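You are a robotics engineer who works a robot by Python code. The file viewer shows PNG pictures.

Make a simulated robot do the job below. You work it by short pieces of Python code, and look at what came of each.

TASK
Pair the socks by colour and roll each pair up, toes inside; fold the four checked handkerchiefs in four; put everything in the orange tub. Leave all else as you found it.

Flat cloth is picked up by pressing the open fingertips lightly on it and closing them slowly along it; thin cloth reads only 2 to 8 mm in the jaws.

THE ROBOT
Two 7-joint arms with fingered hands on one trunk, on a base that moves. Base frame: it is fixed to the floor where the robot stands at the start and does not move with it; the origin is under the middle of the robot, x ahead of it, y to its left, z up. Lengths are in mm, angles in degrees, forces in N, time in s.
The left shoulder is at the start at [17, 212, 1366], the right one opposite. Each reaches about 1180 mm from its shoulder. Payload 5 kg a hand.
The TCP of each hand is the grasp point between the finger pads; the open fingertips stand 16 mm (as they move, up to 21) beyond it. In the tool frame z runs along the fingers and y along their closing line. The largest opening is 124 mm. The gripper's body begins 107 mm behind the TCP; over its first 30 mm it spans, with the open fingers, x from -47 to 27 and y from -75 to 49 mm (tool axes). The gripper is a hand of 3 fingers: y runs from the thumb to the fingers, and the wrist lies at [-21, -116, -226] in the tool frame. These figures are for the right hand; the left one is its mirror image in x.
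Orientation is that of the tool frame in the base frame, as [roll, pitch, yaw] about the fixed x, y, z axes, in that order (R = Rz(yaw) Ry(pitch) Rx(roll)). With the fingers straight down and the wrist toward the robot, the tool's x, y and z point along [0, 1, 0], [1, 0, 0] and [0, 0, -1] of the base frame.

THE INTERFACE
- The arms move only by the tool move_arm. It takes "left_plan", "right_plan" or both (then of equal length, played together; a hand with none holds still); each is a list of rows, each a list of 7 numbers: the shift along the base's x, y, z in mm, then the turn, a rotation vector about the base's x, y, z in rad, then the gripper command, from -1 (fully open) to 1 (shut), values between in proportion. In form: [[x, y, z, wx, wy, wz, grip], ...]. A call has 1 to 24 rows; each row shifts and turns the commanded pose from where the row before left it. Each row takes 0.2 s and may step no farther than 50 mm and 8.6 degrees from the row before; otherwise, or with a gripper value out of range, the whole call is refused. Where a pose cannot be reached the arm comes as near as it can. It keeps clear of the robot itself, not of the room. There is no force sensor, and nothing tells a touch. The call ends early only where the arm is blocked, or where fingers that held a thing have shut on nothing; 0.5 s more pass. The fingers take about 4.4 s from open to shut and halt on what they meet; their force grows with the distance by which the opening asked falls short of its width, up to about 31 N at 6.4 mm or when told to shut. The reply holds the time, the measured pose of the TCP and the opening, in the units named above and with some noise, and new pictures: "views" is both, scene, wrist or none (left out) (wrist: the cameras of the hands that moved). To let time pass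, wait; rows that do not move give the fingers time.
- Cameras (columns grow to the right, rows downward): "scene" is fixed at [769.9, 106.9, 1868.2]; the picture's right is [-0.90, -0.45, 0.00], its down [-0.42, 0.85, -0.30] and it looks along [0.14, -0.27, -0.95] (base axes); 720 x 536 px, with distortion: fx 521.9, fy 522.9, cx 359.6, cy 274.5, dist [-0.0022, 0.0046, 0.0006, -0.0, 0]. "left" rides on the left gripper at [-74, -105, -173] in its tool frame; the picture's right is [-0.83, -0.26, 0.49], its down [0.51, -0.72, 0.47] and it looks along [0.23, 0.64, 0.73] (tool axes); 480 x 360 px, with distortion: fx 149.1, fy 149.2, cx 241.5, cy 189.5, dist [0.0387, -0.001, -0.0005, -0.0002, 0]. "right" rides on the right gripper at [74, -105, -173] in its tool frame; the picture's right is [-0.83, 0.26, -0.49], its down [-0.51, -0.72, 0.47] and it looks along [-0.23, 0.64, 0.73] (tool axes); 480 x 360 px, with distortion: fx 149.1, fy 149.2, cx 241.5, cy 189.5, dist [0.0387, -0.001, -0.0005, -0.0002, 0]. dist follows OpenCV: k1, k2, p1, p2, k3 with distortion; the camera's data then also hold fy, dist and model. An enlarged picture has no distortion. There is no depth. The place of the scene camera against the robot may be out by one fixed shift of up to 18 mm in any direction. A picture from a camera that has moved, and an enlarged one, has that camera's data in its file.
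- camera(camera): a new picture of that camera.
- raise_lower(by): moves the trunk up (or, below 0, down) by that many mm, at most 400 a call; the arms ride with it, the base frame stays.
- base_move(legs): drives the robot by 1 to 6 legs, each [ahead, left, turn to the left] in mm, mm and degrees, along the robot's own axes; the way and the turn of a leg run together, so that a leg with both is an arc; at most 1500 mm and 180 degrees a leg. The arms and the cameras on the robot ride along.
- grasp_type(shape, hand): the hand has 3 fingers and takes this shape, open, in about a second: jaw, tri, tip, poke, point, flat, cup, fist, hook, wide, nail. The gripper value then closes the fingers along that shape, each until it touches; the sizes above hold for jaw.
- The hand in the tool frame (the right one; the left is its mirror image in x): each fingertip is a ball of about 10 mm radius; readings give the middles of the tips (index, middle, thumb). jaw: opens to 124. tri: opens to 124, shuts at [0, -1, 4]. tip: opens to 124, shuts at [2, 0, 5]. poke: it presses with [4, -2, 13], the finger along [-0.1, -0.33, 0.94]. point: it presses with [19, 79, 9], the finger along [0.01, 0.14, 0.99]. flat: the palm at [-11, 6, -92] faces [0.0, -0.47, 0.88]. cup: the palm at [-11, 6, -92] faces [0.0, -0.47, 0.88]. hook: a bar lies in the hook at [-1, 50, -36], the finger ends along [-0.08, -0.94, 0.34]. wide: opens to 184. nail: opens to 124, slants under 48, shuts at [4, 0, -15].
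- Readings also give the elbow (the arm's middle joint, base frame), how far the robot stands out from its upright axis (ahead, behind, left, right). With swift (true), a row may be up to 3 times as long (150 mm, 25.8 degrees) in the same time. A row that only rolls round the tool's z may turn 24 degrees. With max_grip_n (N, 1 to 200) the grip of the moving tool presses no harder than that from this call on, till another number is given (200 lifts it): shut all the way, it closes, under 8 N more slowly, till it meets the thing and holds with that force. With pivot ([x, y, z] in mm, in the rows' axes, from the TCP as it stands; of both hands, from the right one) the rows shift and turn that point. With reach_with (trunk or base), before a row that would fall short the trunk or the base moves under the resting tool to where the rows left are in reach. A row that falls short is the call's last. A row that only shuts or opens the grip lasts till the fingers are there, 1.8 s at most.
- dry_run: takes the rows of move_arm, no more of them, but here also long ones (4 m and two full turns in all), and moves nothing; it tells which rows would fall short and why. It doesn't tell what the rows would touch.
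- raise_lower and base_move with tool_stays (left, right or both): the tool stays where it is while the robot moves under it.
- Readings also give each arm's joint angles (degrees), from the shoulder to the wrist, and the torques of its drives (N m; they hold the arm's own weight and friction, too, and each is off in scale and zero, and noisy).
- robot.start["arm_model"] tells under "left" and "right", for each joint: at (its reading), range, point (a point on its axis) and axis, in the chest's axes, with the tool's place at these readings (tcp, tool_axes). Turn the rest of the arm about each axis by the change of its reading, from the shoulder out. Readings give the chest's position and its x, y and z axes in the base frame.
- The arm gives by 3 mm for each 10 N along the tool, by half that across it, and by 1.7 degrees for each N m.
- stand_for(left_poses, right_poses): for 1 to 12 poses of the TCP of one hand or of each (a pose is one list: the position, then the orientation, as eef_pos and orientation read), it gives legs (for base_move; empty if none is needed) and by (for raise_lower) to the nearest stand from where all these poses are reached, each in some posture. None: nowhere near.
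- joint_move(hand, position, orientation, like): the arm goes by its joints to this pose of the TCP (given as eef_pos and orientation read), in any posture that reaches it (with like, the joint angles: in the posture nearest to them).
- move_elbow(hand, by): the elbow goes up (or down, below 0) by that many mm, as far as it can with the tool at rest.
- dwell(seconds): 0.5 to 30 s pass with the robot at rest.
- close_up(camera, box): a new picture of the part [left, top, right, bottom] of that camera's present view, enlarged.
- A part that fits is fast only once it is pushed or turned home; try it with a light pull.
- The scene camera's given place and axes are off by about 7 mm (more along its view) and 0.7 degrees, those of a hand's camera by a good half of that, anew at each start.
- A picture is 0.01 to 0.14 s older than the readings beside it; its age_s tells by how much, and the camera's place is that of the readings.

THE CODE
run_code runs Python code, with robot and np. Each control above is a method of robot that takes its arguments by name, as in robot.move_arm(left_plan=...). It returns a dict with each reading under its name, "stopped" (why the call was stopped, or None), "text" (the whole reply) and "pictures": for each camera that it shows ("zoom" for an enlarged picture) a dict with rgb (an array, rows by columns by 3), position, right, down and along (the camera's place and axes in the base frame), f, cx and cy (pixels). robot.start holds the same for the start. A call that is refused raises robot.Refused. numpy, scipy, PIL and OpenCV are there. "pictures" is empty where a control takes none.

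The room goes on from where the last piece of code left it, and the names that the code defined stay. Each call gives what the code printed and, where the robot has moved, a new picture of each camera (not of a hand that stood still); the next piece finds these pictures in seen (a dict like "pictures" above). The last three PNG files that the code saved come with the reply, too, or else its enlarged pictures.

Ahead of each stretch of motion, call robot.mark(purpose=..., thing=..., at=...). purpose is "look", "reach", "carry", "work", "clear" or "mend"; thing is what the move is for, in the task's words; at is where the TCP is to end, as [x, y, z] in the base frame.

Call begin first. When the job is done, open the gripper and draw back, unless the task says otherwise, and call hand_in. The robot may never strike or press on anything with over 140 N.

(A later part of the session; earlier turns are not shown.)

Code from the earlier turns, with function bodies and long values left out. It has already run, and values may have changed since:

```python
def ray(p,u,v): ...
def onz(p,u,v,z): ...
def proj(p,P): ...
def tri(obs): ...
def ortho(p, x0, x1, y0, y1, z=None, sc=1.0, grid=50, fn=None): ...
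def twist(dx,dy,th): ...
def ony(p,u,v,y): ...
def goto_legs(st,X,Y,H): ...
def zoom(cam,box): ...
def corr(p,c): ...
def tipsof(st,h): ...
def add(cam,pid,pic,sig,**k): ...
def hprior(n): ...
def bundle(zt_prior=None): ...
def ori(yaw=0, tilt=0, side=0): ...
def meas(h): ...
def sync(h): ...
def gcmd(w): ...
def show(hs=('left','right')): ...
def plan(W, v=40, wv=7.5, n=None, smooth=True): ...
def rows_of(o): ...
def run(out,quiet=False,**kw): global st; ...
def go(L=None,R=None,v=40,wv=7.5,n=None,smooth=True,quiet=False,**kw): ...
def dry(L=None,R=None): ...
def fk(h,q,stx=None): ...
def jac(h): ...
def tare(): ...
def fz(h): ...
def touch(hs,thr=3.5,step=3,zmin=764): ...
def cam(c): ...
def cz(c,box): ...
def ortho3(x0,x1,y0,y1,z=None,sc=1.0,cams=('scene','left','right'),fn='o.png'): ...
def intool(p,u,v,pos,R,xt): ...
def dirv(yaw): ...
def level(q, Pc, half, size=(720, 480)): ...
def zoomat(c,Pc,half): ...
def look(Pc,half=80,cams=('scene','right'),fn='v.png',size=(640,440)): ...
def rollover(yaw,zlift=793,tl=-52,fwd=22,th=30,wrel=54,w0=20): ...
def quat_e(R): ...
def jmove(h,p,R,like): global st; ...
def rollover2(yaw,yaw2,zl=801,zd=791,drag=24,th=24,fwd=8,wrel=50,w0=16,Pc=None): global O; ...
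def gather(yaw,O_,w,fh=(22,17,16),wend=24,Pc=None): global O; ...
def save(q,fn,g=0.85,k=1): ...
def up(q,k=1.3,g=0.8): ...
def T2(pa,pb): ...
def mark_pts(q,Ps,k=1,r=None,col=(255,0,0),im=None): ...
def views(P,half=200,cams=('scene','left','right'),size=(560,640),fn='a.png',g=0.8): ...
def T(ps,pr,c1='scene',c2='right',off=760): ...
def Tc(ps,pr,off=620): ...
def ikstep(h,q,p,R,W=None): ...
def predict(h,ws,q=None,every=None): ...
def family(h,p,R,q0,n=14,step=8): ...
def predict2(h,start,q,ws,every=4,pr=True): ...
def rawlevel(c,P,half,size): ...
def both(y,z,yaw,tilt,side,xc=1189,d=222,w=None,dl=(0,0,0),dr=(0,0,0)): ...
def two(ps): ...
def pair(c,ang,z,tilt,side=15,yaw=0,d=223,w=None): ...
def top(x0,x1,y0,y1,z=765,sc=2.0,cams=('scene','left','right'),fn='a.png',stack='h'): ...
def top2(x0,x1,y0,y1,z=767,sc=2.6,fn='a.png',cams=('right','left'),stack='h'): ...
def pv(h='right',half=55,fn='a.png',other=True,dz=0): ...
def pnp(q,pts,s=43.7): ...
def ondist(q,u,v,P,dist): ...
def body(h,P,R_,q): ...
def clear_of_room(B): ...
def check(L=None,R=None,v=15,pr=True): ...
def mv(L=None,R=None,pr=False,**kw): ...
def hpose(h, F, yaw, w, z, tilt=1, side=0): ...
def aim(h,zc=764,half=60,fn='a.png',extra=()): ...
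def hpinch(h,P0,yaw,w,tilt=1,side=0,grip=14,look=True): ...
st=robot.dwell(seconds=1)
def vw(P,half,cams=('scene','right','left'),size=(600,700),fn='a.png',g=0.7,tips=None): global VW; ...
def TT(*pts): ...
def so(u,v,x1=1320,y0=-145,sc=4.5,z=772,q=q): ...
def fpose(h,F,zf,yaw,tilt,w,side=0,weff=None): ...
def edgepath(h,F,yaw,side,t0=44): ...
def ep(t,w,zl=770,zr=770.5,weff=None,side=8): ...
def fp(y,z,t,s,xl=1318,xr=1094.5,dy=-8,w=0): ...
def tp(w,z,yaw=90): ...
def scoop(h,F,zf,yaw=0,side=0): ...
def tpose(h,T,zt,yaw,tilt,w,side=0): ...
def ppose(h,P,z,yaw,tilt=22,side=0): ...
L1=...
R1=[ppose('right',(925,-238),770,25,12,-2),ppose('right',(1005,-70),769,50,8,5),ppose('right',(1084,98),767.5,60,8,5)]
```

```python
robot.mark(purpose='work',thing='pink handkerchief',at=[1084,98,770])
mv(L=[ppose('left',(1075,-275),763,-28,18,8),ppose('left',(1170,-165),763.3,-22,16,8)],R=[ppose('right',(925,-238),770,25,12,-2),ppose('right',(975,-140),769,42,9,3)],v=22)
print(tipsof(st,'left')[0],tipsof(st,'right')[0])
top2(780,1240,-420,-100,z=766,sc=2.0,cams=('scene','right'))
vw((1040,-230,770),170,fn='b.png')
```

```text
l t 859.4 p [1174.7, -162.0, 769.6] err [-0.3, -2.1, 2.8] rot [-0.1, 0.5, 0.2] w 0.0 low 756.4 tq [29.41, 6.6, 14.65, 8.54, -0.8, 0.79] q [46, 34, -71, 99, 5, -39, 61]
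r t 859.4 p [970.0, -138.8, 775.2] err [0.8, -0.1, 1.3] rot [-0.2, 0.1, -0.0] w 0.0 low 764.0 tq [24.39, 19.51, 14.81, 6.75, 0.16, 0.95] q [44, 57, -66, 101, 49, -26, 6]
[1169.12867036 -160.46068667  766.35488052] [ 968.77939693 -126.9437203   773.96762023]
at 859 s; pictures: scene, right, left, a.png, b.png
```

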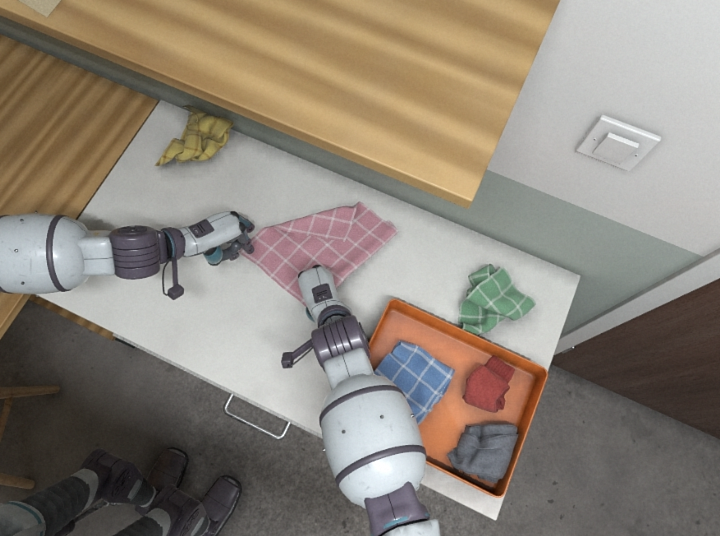

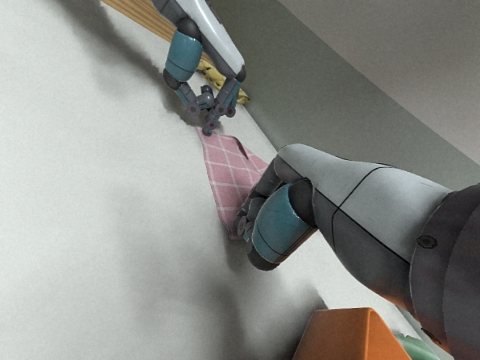

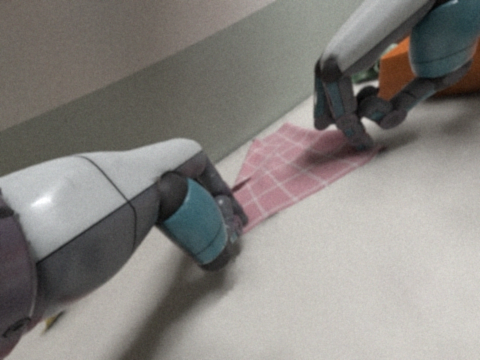

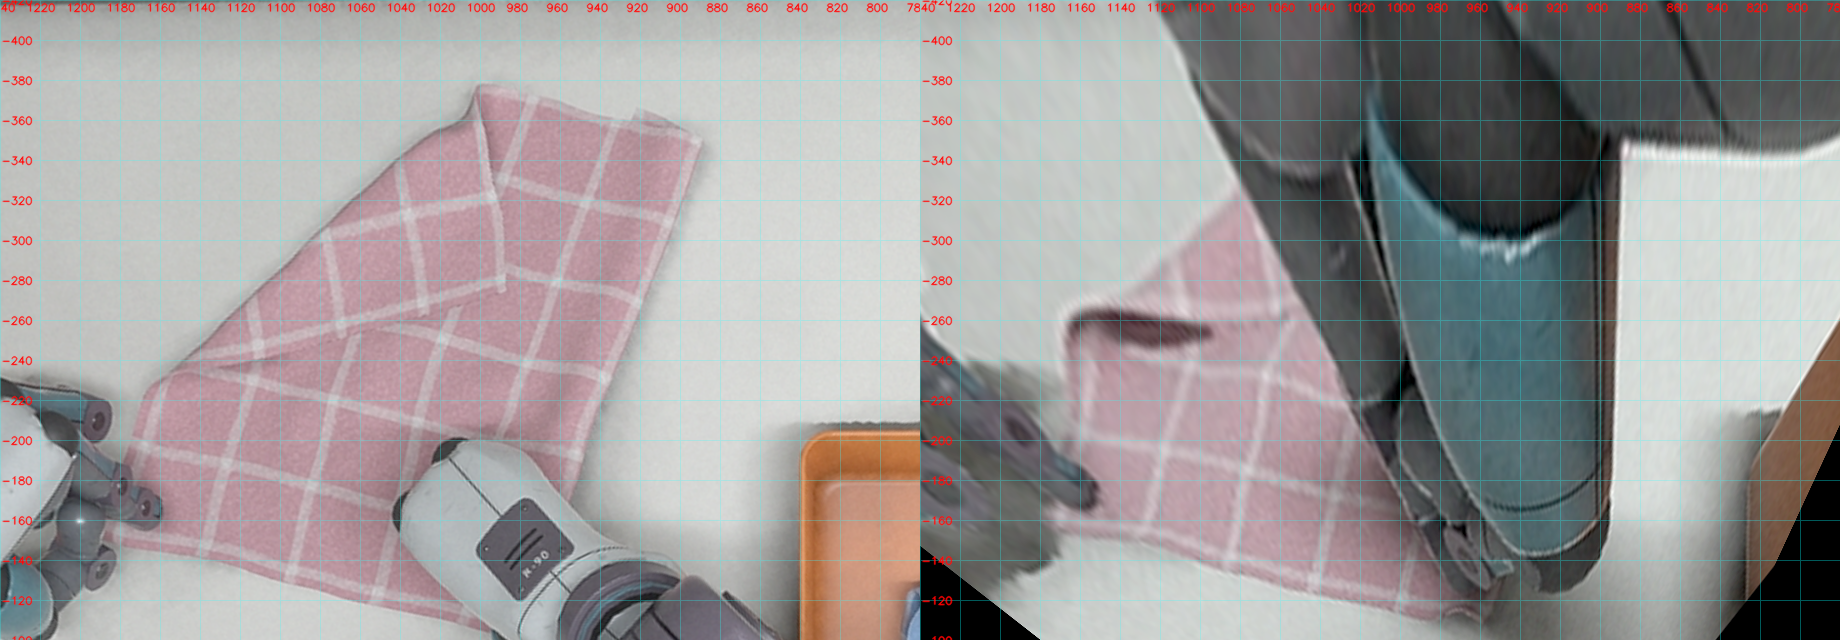

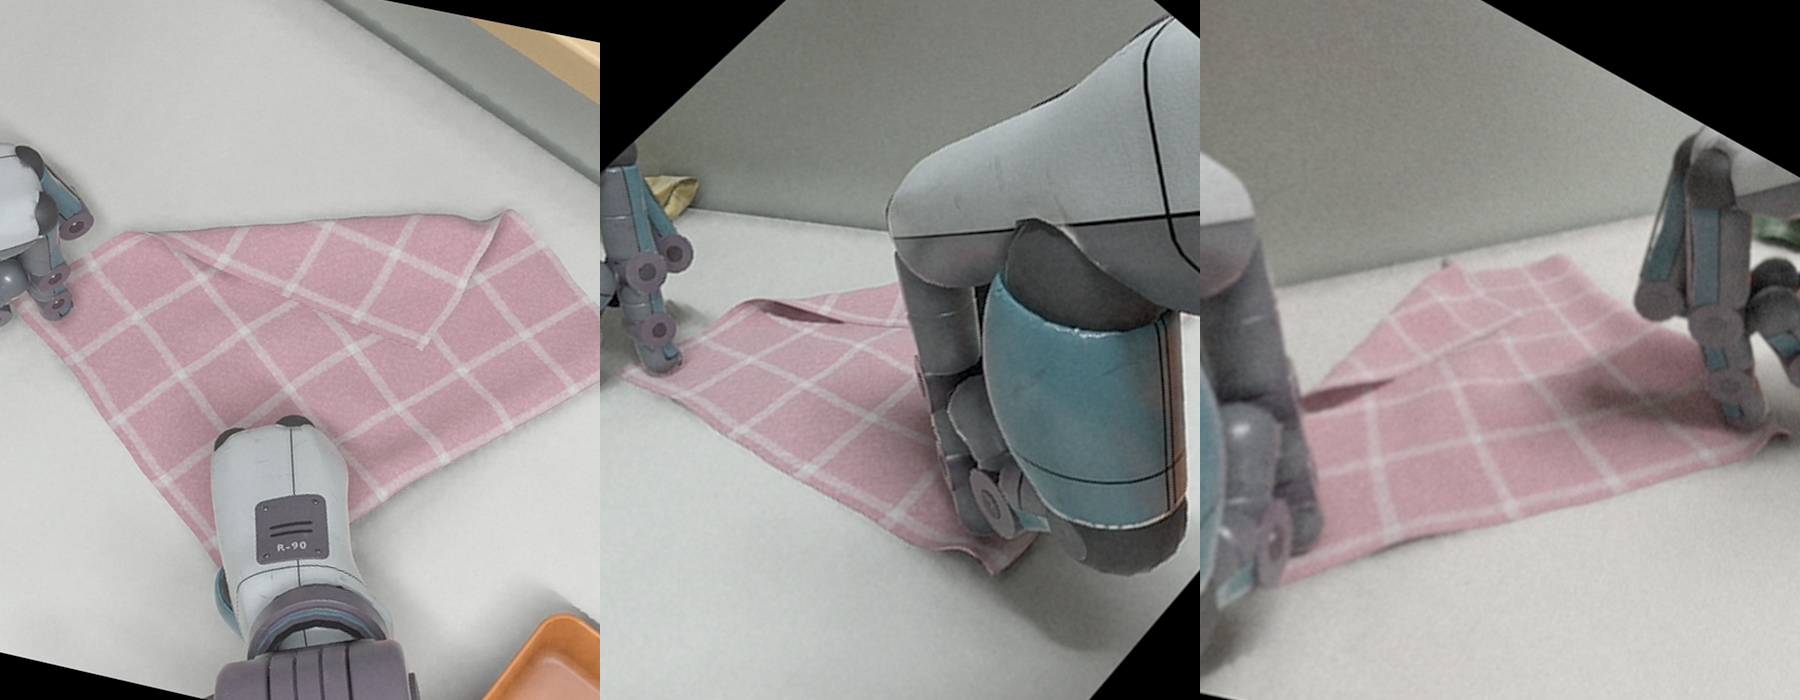

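```python
top2(900,1220,-240,-70,z=763,sc=4,cams=('right','left'),stack='v')
print(st['right_fingertips'],st['left_fingertips'])
vw((965,-120,768),40,fn='b.png')
vw((930,-350,765),60,fn='c.png')
```

```text
[[7.0, -9.7, -0.7], [-12.5, -3.8, -56.5], [8.8, -5.1, -49.4]] [[-5.2, -0.3, 4.1], [13.4, -5.0, -55.2], [-7.5, -5.3, -50.4]]
at 859 s; pictures: a.png, b.png, c.png
```

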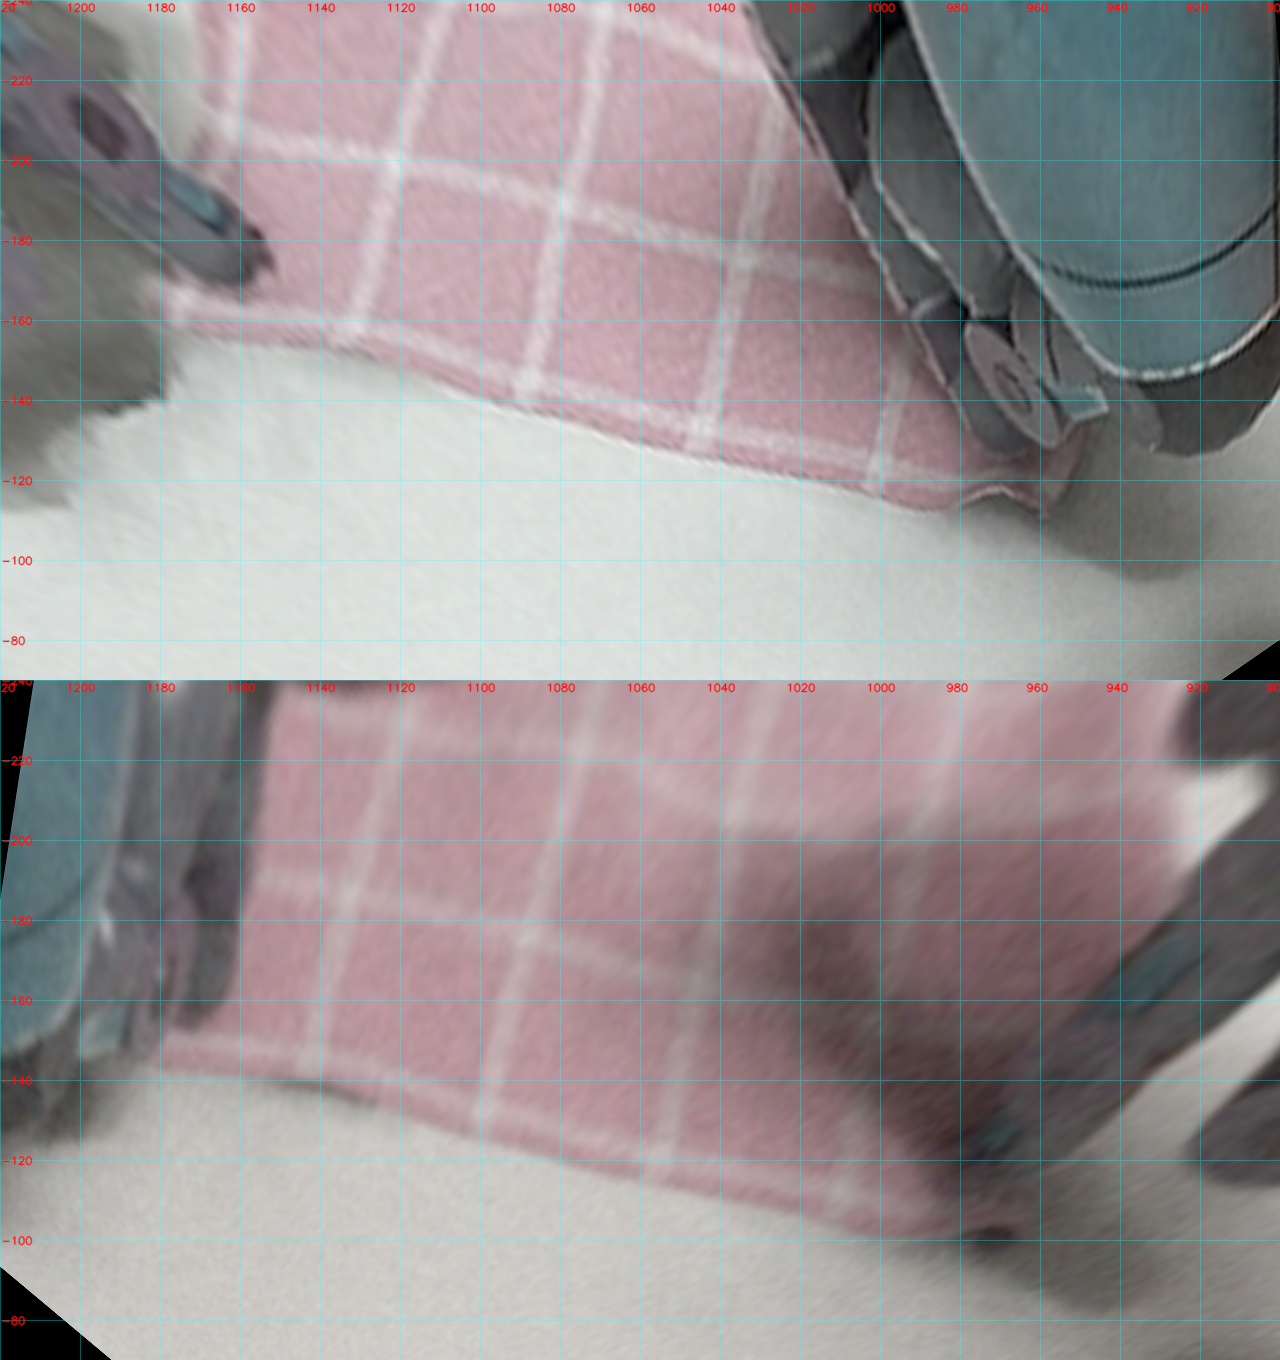

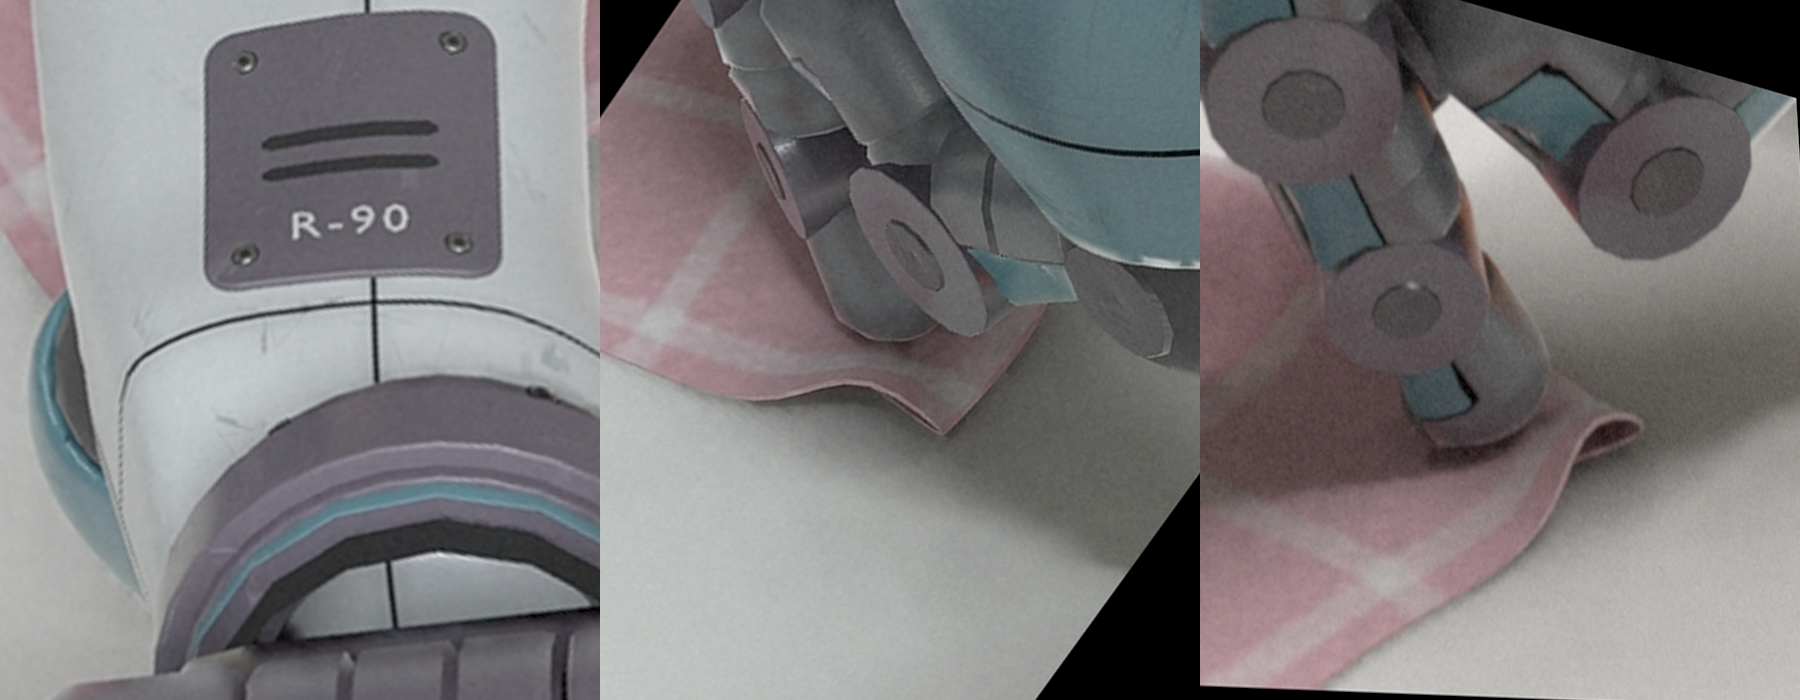

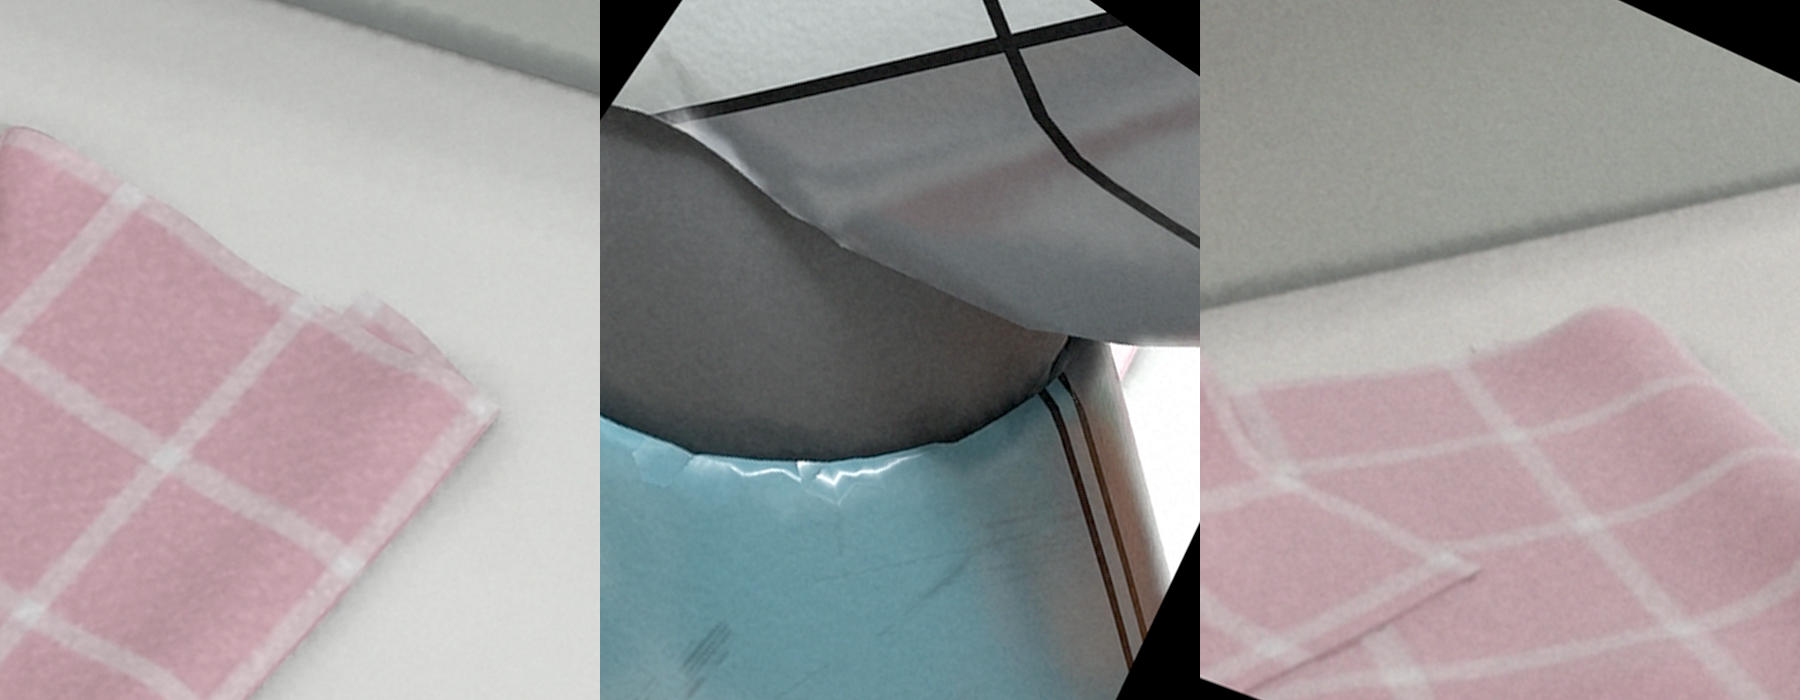

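```python
def sL(p): return (p[0]+3,p[1]+0)
def sR(p): return (p[0]-5,p[1]-8)
L0=[ppose('left',(1160,-163),800,-20,16,8),ppose('left',sL((1013,-156)),800,0,18,14),ppose('left',sL((1013,-156)),780,0,18,14)]
R0=[ppose('right',(972,-145),805,42,12,3),ppose('right',sR((957,-341)),805,36,18,4),ppose('right',sR((957,-341)),785,36,18,4)]
LA=[ppose('left',sL((1092,-143)),763.3,-10,18,12),ppose('left',sL((1199,-96)),763.5,-24,18,8),ppose('left',sL((1281,-7)),764,-32,18,4),ppose('left',sL((1306,114)),764,-34,18,4)]
RA=[ppose('right',sR((968,-291)),770.5,25,18,2),ppose('right',sR((1021,-168)),769.5,8,18,-2),ppose('right',sR((1089,-17)),767.5,-4,18,-5),ppose('right',sR((1113,111)),765.5,-6,18,-5)]
check(L=L0+LA,R=R0+RA)
```

```text
l OK  end [20, 62, -70, 127, -24, -31, 73] margin [86, 36, 74, 17, 140, 52, 93] j6 -63.0 -31.0 step 2.4 err 0.0 room 63
r OK  end [-17, 23, -31, 128, -36, -53, 58] margin [49, 46, 76, 16, 82, 61, 114] j6 -54.0 -15.0 step 9.1 err 0.0001 room 40
arms apart 59 tcp dist 161..214 end 210
at 859 s; pictures: none, as the robot has not moved
```

```python
robot.mark(purpose='reach',thing='pink handkerchief',at=[952,-349,775])
mv(L=L0,R=R0,quiet=True); tare()
go(L=[ppose('left',sL((1013,-156)),763.3,0,18,14)],R=[ppose('right',sR((957,-341)),771,36,18,4)],n=[3])
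print(fz('left'),fz('right'),st['left_fingertips'][0],st['right_fingertips'][0])
vw((990,-245,770),150,fn='b.png')
```

```text
l t 862.7 p [1020.0, -150.5, 767.9] err [0.1, -1.6, 1.7] rot [0.0, 0.3, 0.2] w 0.0 low 755.1 tq [27.69, -6.13, 9.94, 11.79, -1.21, 0.59] q [37, 13, -66, 92, -19, -59, 80]
r t 862.7 p [946.6, -346.6, 778.1] err [0.5, -0.1, 3.0] rot [0.1, -0.1, -0.1] w 0.0 low 763.9 tq [32.64, 13.14, 13.67, 5.18, 0.48, 0.7] q [58, 42, -70, 69, 84, -16, -27]
2.4 5.2 [-5.5, 0.9, 4.7] [5.2, 0.8, 4.3]
at 863 s; pictures: scene, right, left, b.png
```

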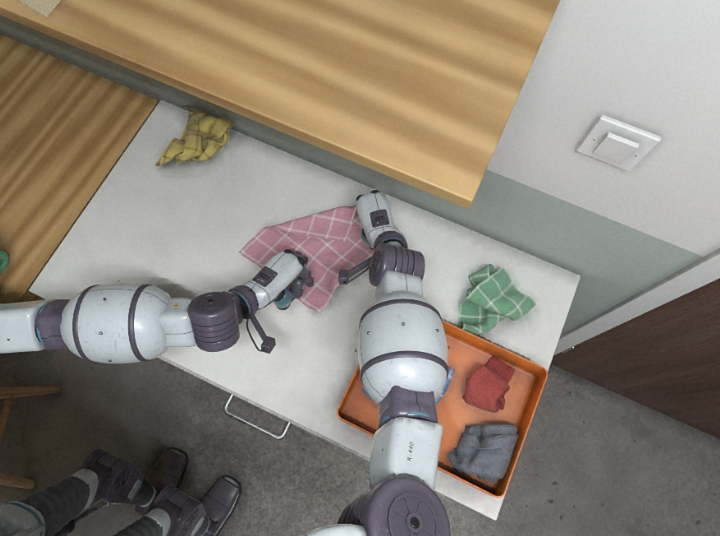

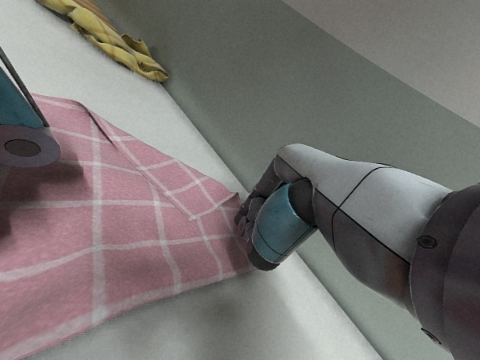

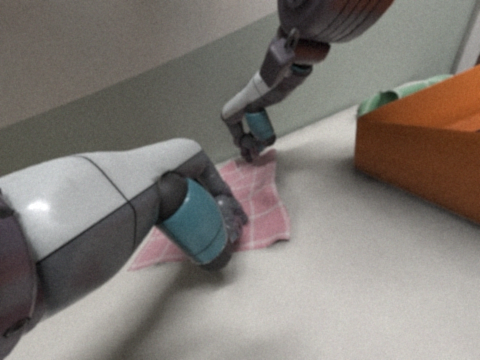

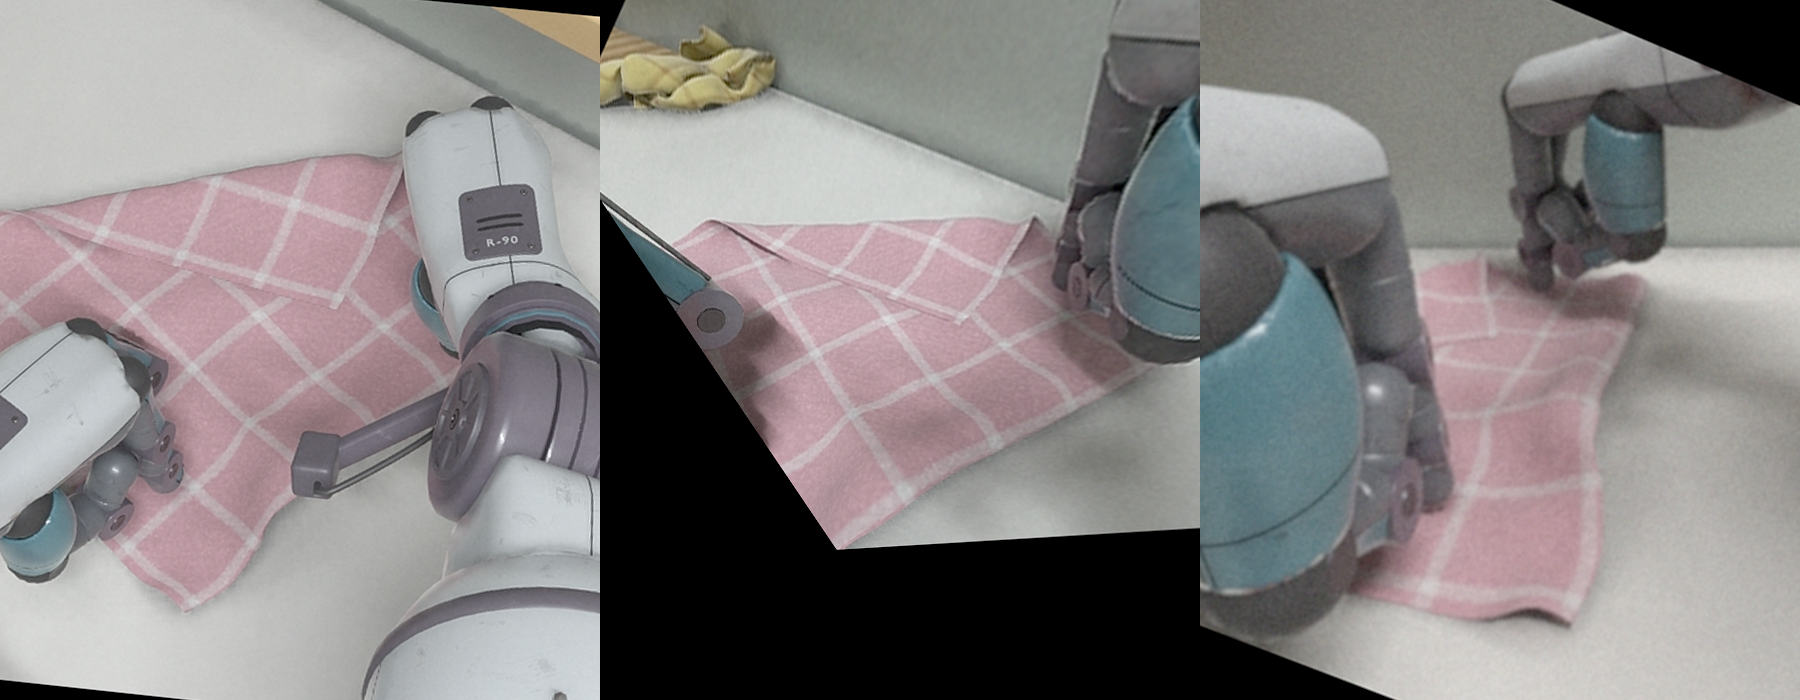

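```python
robot.mark(purpose='work',thing='pink handkerchief',at=[1108,103,770])
LA=[ppose('left',sL((1092,-143)),762.8,-10,18,12),ppose('left',sL((1199,-96)),763.2,-24,18,8),ppose('left',sL((1281,-7)),763.8,-32,18,4),ppose('left',sL((1300,60)),764,-34,18,4)]
RA=[ppose('right',sR((968,-291)),770.7,25,18,2),ppose('right',sR((1021,-168)),769.5,8,18,-2),ppose('right',sR((1089,-17)),767.5,-4,18,-5),ppose('right',sR((1107,57)),766.3,-6,18,-5)]
mv(L=LA,R=RA,v=24)
print(tipsof(st,'left')[0],tipsof(st,'right')[0],st['left_fingertips'][0],st['right_fingertips'][0])
top2(1000,1400,-220,160,z=764,sc=1.55,cams=('scene','right','left'))
vw((1200,40,770),170,fn='b.png')
```

```text
l t 867.3 p [1308.1, 62.6, 769.9] err [-0.3, -1.6, 2.3] rot [-0.1, 0.4, 0.3] w 0.0 low 757.2 tq [14.73, 17.14, 9.05, 9.51, -0.57, 0.5] q [28, 60, -72, 123, -17, -30, 70]
r t 867.3 p [1098.0, 55.5, 770.5] err [-0.4, 0.7, 0.6] rot [0.1, -0.1, 0.1] w 0.0 low 757.2 tq [2.58, 6.8, 4.07, 15.34, -0.5, 0.89] q [-10, 24, -31, 125, -30, -55, 56]
[1303.08728749   63.98894098  767.2385049 ] [1102.09511288   52.73854904  767.23129396] [-4.7, 0.7, 3.4] [4.0, 1.2, 4.2]
at 867 s; pictures: scene, right, left, a.png, b.png
```

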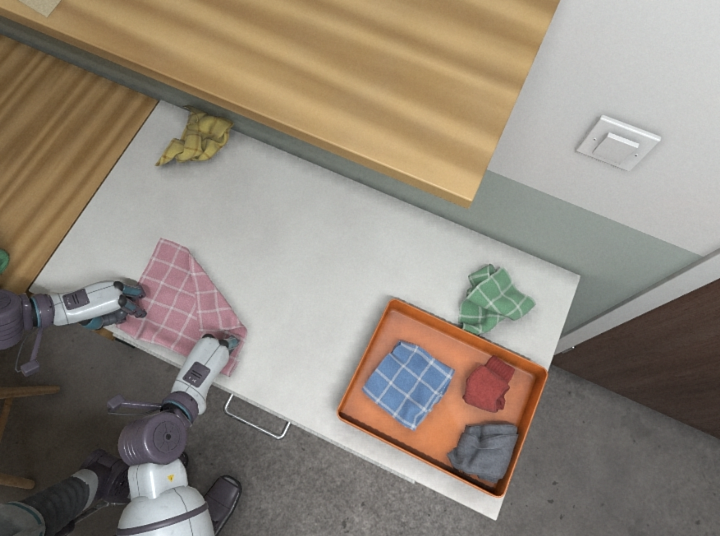

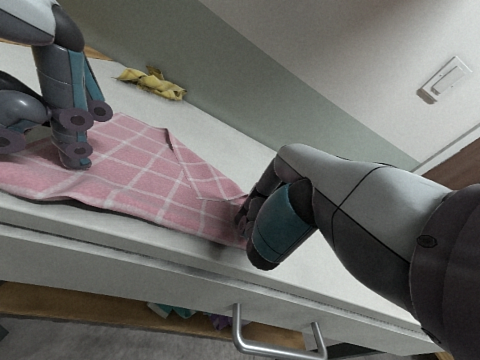

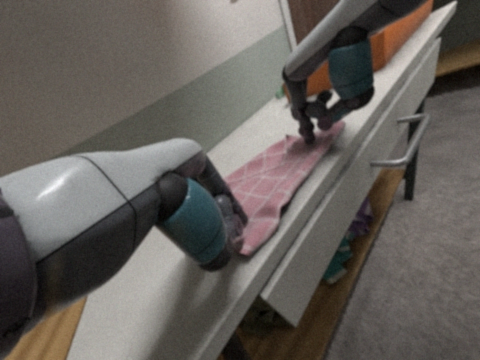

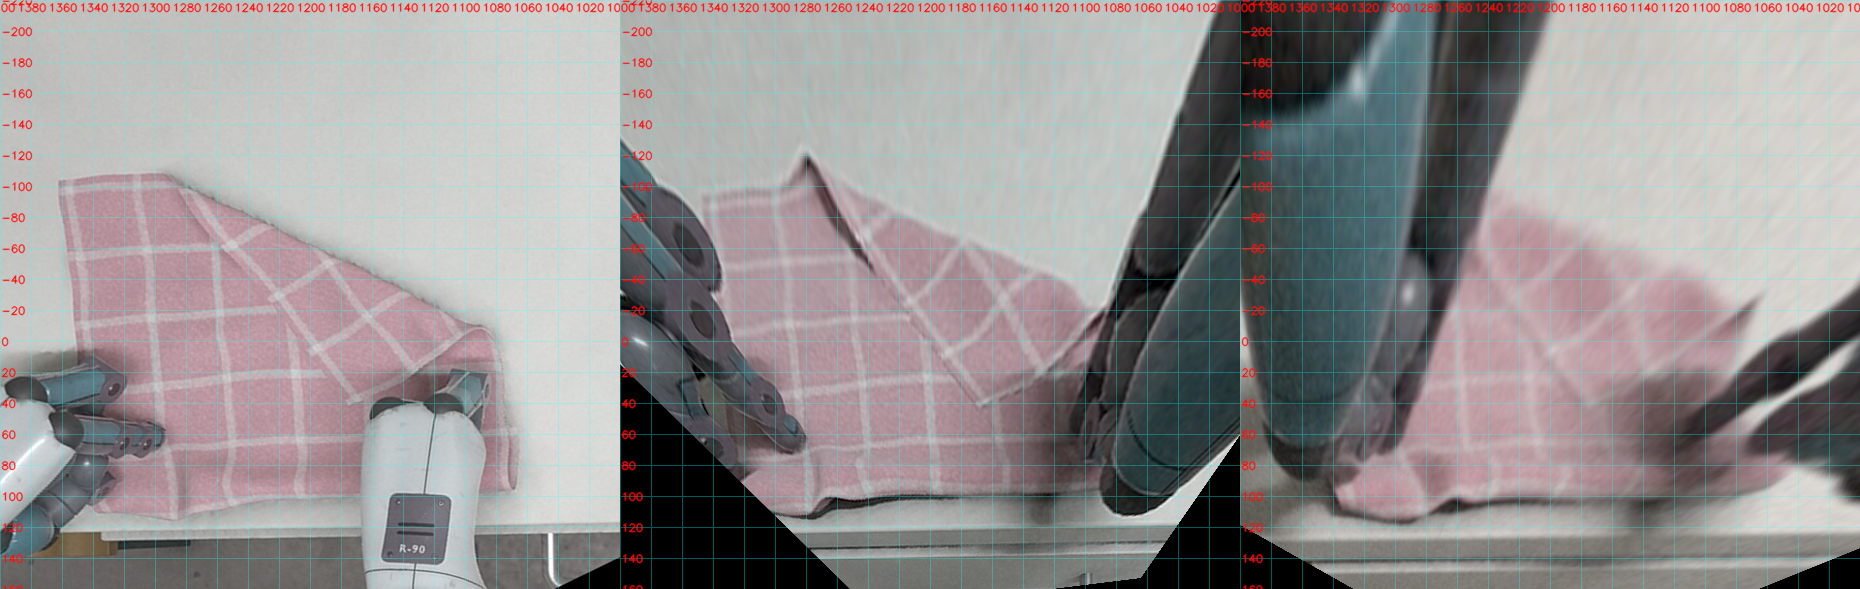

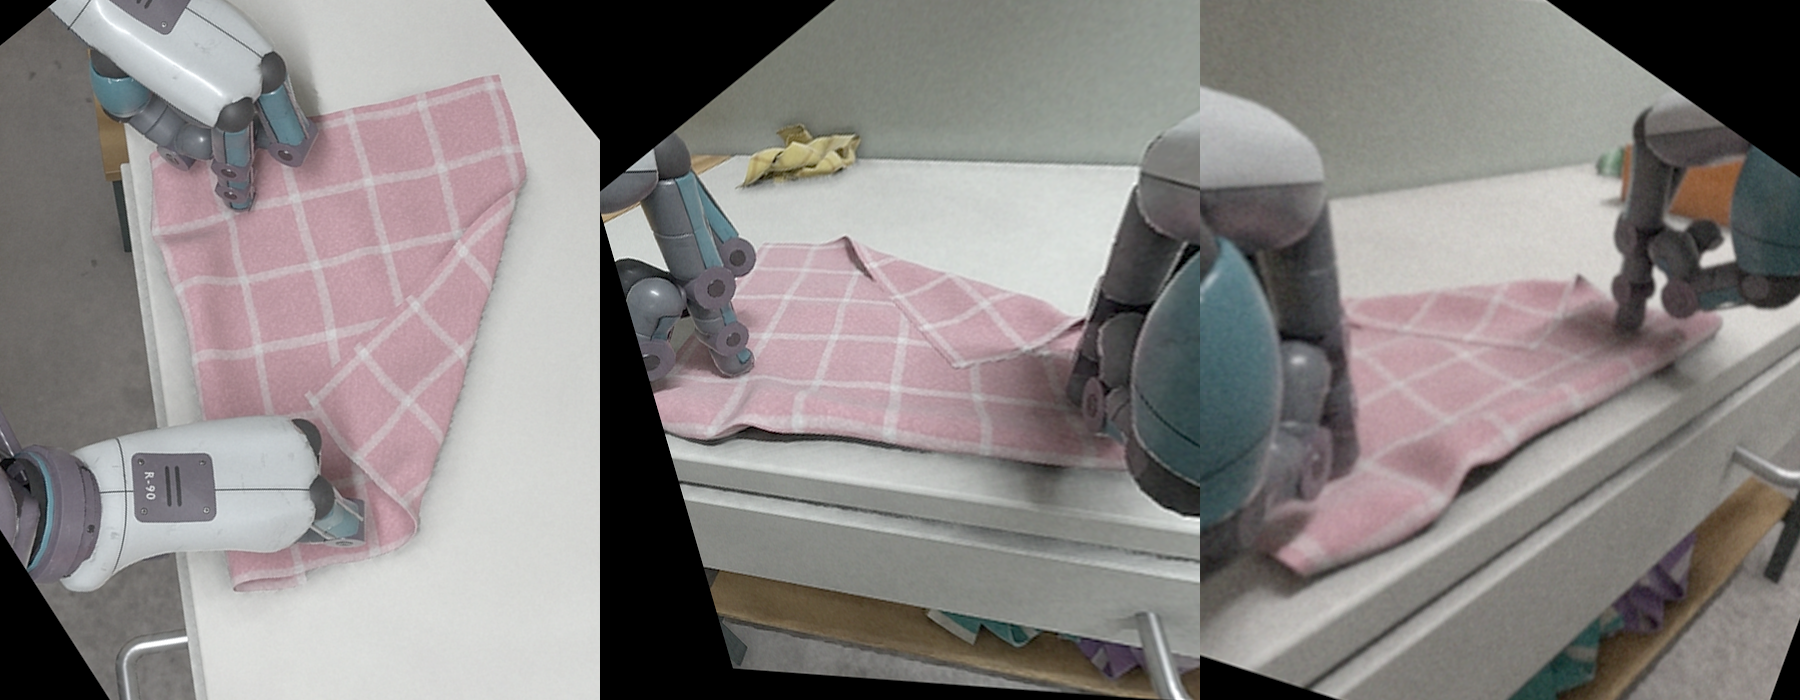

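```python
mv(L=[ppose('left',(1303,58),782,-32,18,4),ppose('left',(1305,18),782,-28,18,4),ppose('left',(1305,17),763.8,-28,18,4),ppose('left',(1305,112),764,-28,18,4)],
   R=[ppose('right',(1102,47),785,-6,18,-5),ppose('right',(1102,12),785,-4,18,-5),ppose('right',(1102,11),766.2,-4,18,-5),ppose('right',(1102,104),764.6,-4,18,-5)],n=[2,2,3,6])
print(tipsof(st,'left')[0],tipsof(st,'right')[0])
top2(1000,1400,-120,200,z=764,sc=1.55,cams=('scene','right','left'))
vw((1200,130,730),170,fn='b.png')
```

```text
l t 870.4 p [1309.5, 114.5, 770.1] err [-0.6, -2.3, 2.5] rot [-0.0, 0.2, 0.4] w 0.0 low 757.3 tq [10.93, 19.05, 7.58, 9.81, -0.67, 0.28] q [18, 60, -68, 128, -27, -38, 76]
r t 870.4 p [1098.3, 110.2, 769.2] err [0.1, 0.6, 1.0] rot [-0.1, -0.1, -0.2] w 0.0 low 755.1 tq [-1.8, 6.91, 3.03, 15.26, -0.44, 0.7] q [-17, 26, -31, 129, -35, -52, 58]
[1303.74385822  115.04482843  767.32331244] [1103.56949514  107.95321992  765.14483042]
at 872 s; pictures: scene, right, left, a.png, b.png
```

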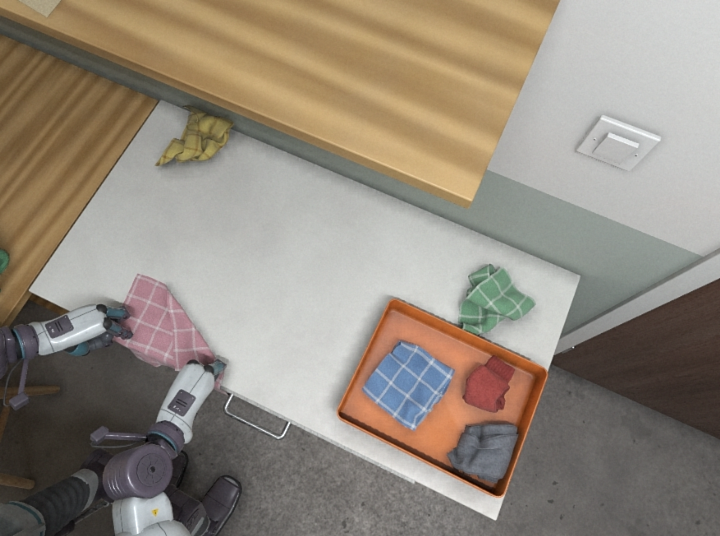

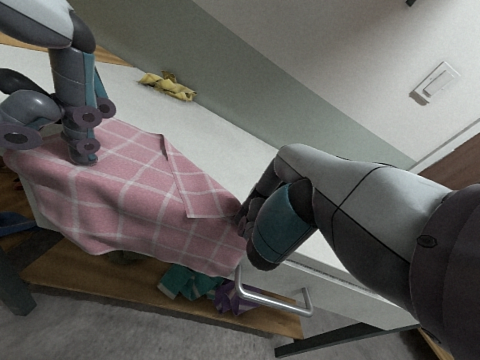

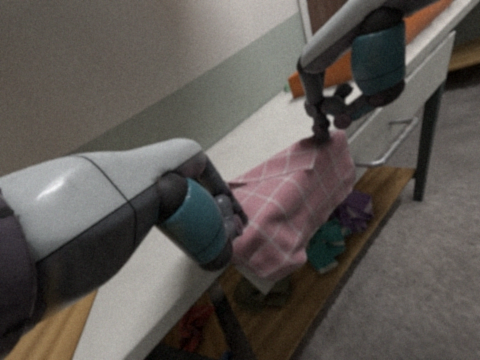

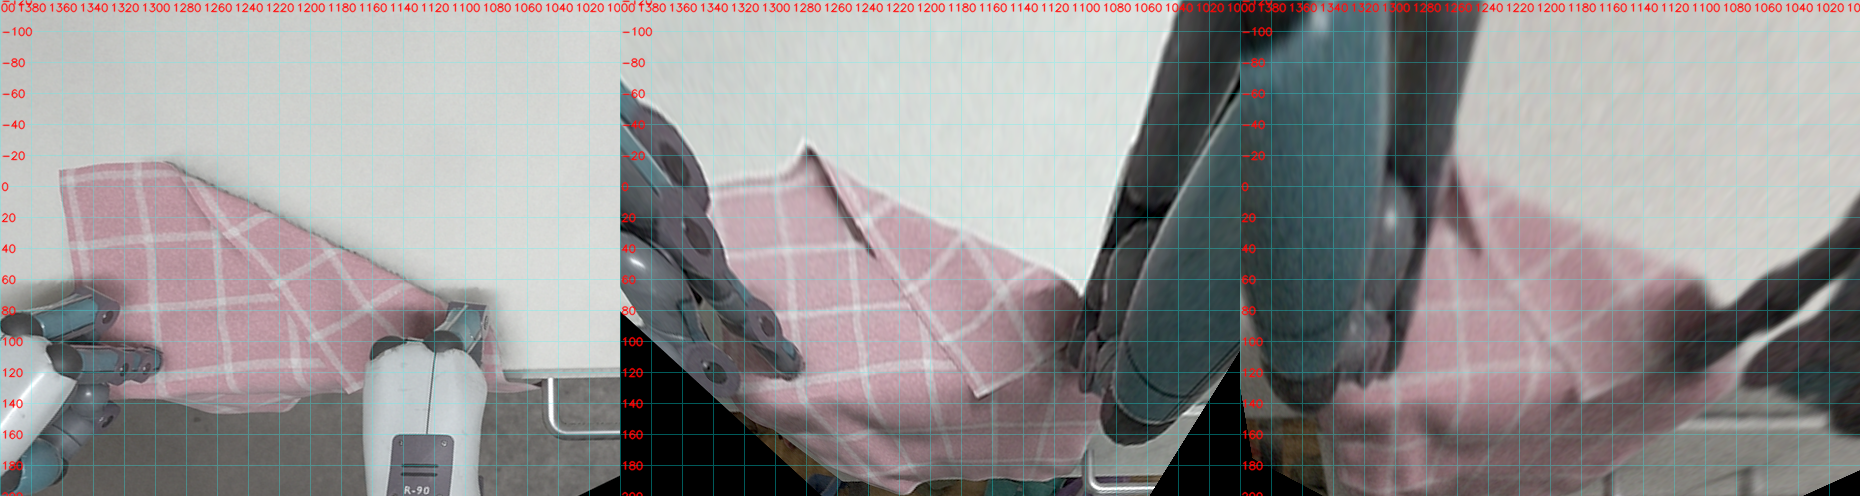

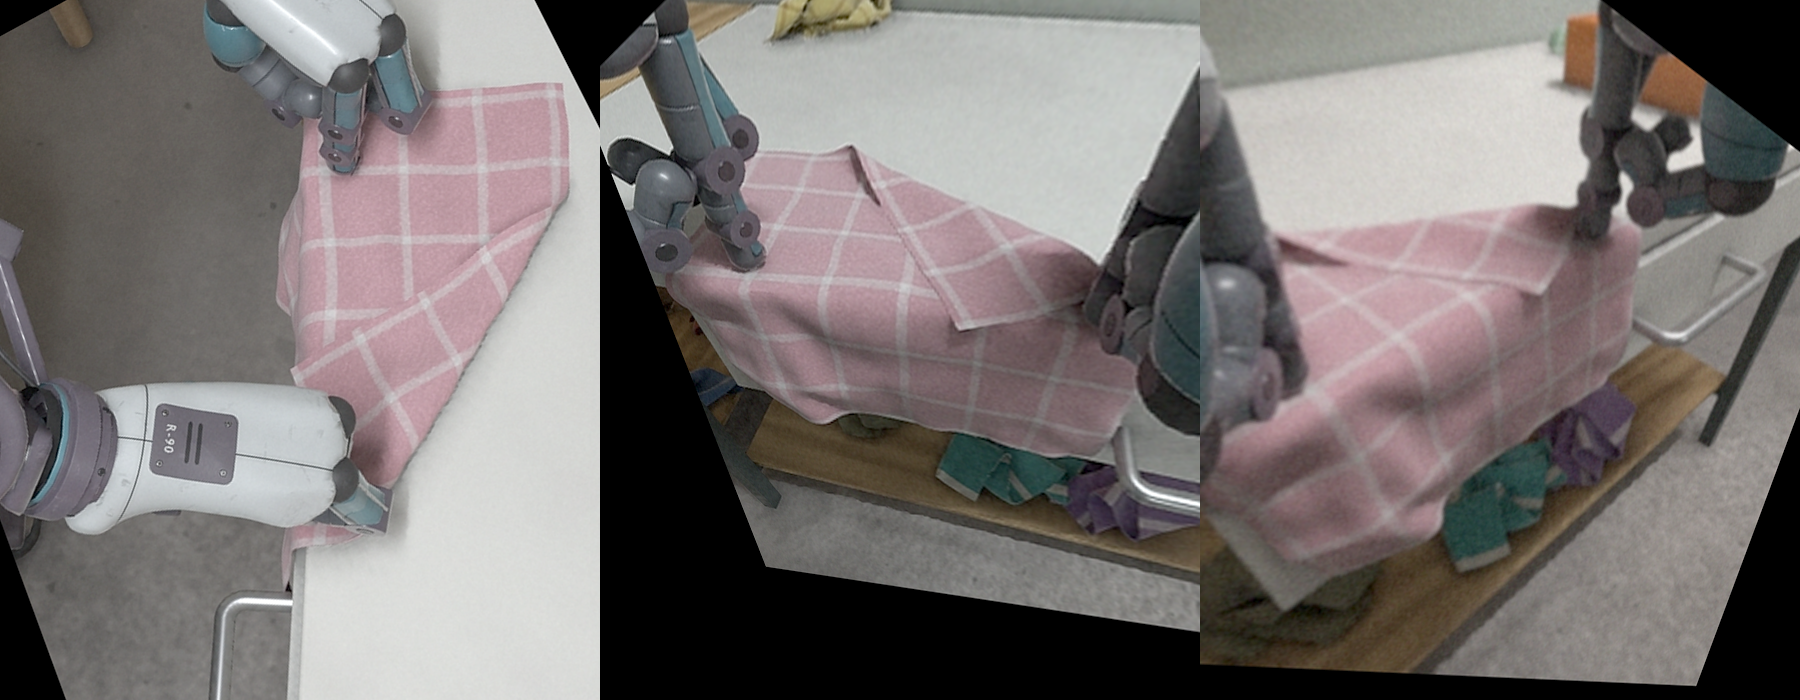

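```python
mv(L=[ppose('left',(1305,10),763.8,-28,20,4)],R=[ppose('right',(1102,4),765.8,-4,20,-5)],v=20)
print(tipsof(st,'left')[0],tipsof(st,'right')[0])
top2(1000,1400,-140,180,z=764,sc=1.55,cams=('scene','right','left'))
vw((1200,110,760),170,fn='b.png')
```

```text
l t 873.3 p [1309.0, 13.3, 769.8] err [-1.2, -1.7, 2.5] rot [0.5, 0.7, 0.2] w 0.0 low 757.2 tq [16.58, 17.25, 11.05, 9.13, -0.86, 0.04] q [28, 57, -68, 120, -17, -32, 73]
r t 873.3 p [1098.4, 10.8, 770.0] err [0.2, 1.0, 0.8] rot [0.3, -0.0, -0.2] w 0.0 low 757.0 tq [4.37, 7.44, 4.85, 14.72, -0.48, 0.91] q [-5, 24, -31, 122, -28, -53, 55]
[1303.18026438   13.81105198  767.15245336] [1102.12277722    7.64629033  767.02425722]
at 874 s; pictures: scene, right, left, a.png, b.png
```

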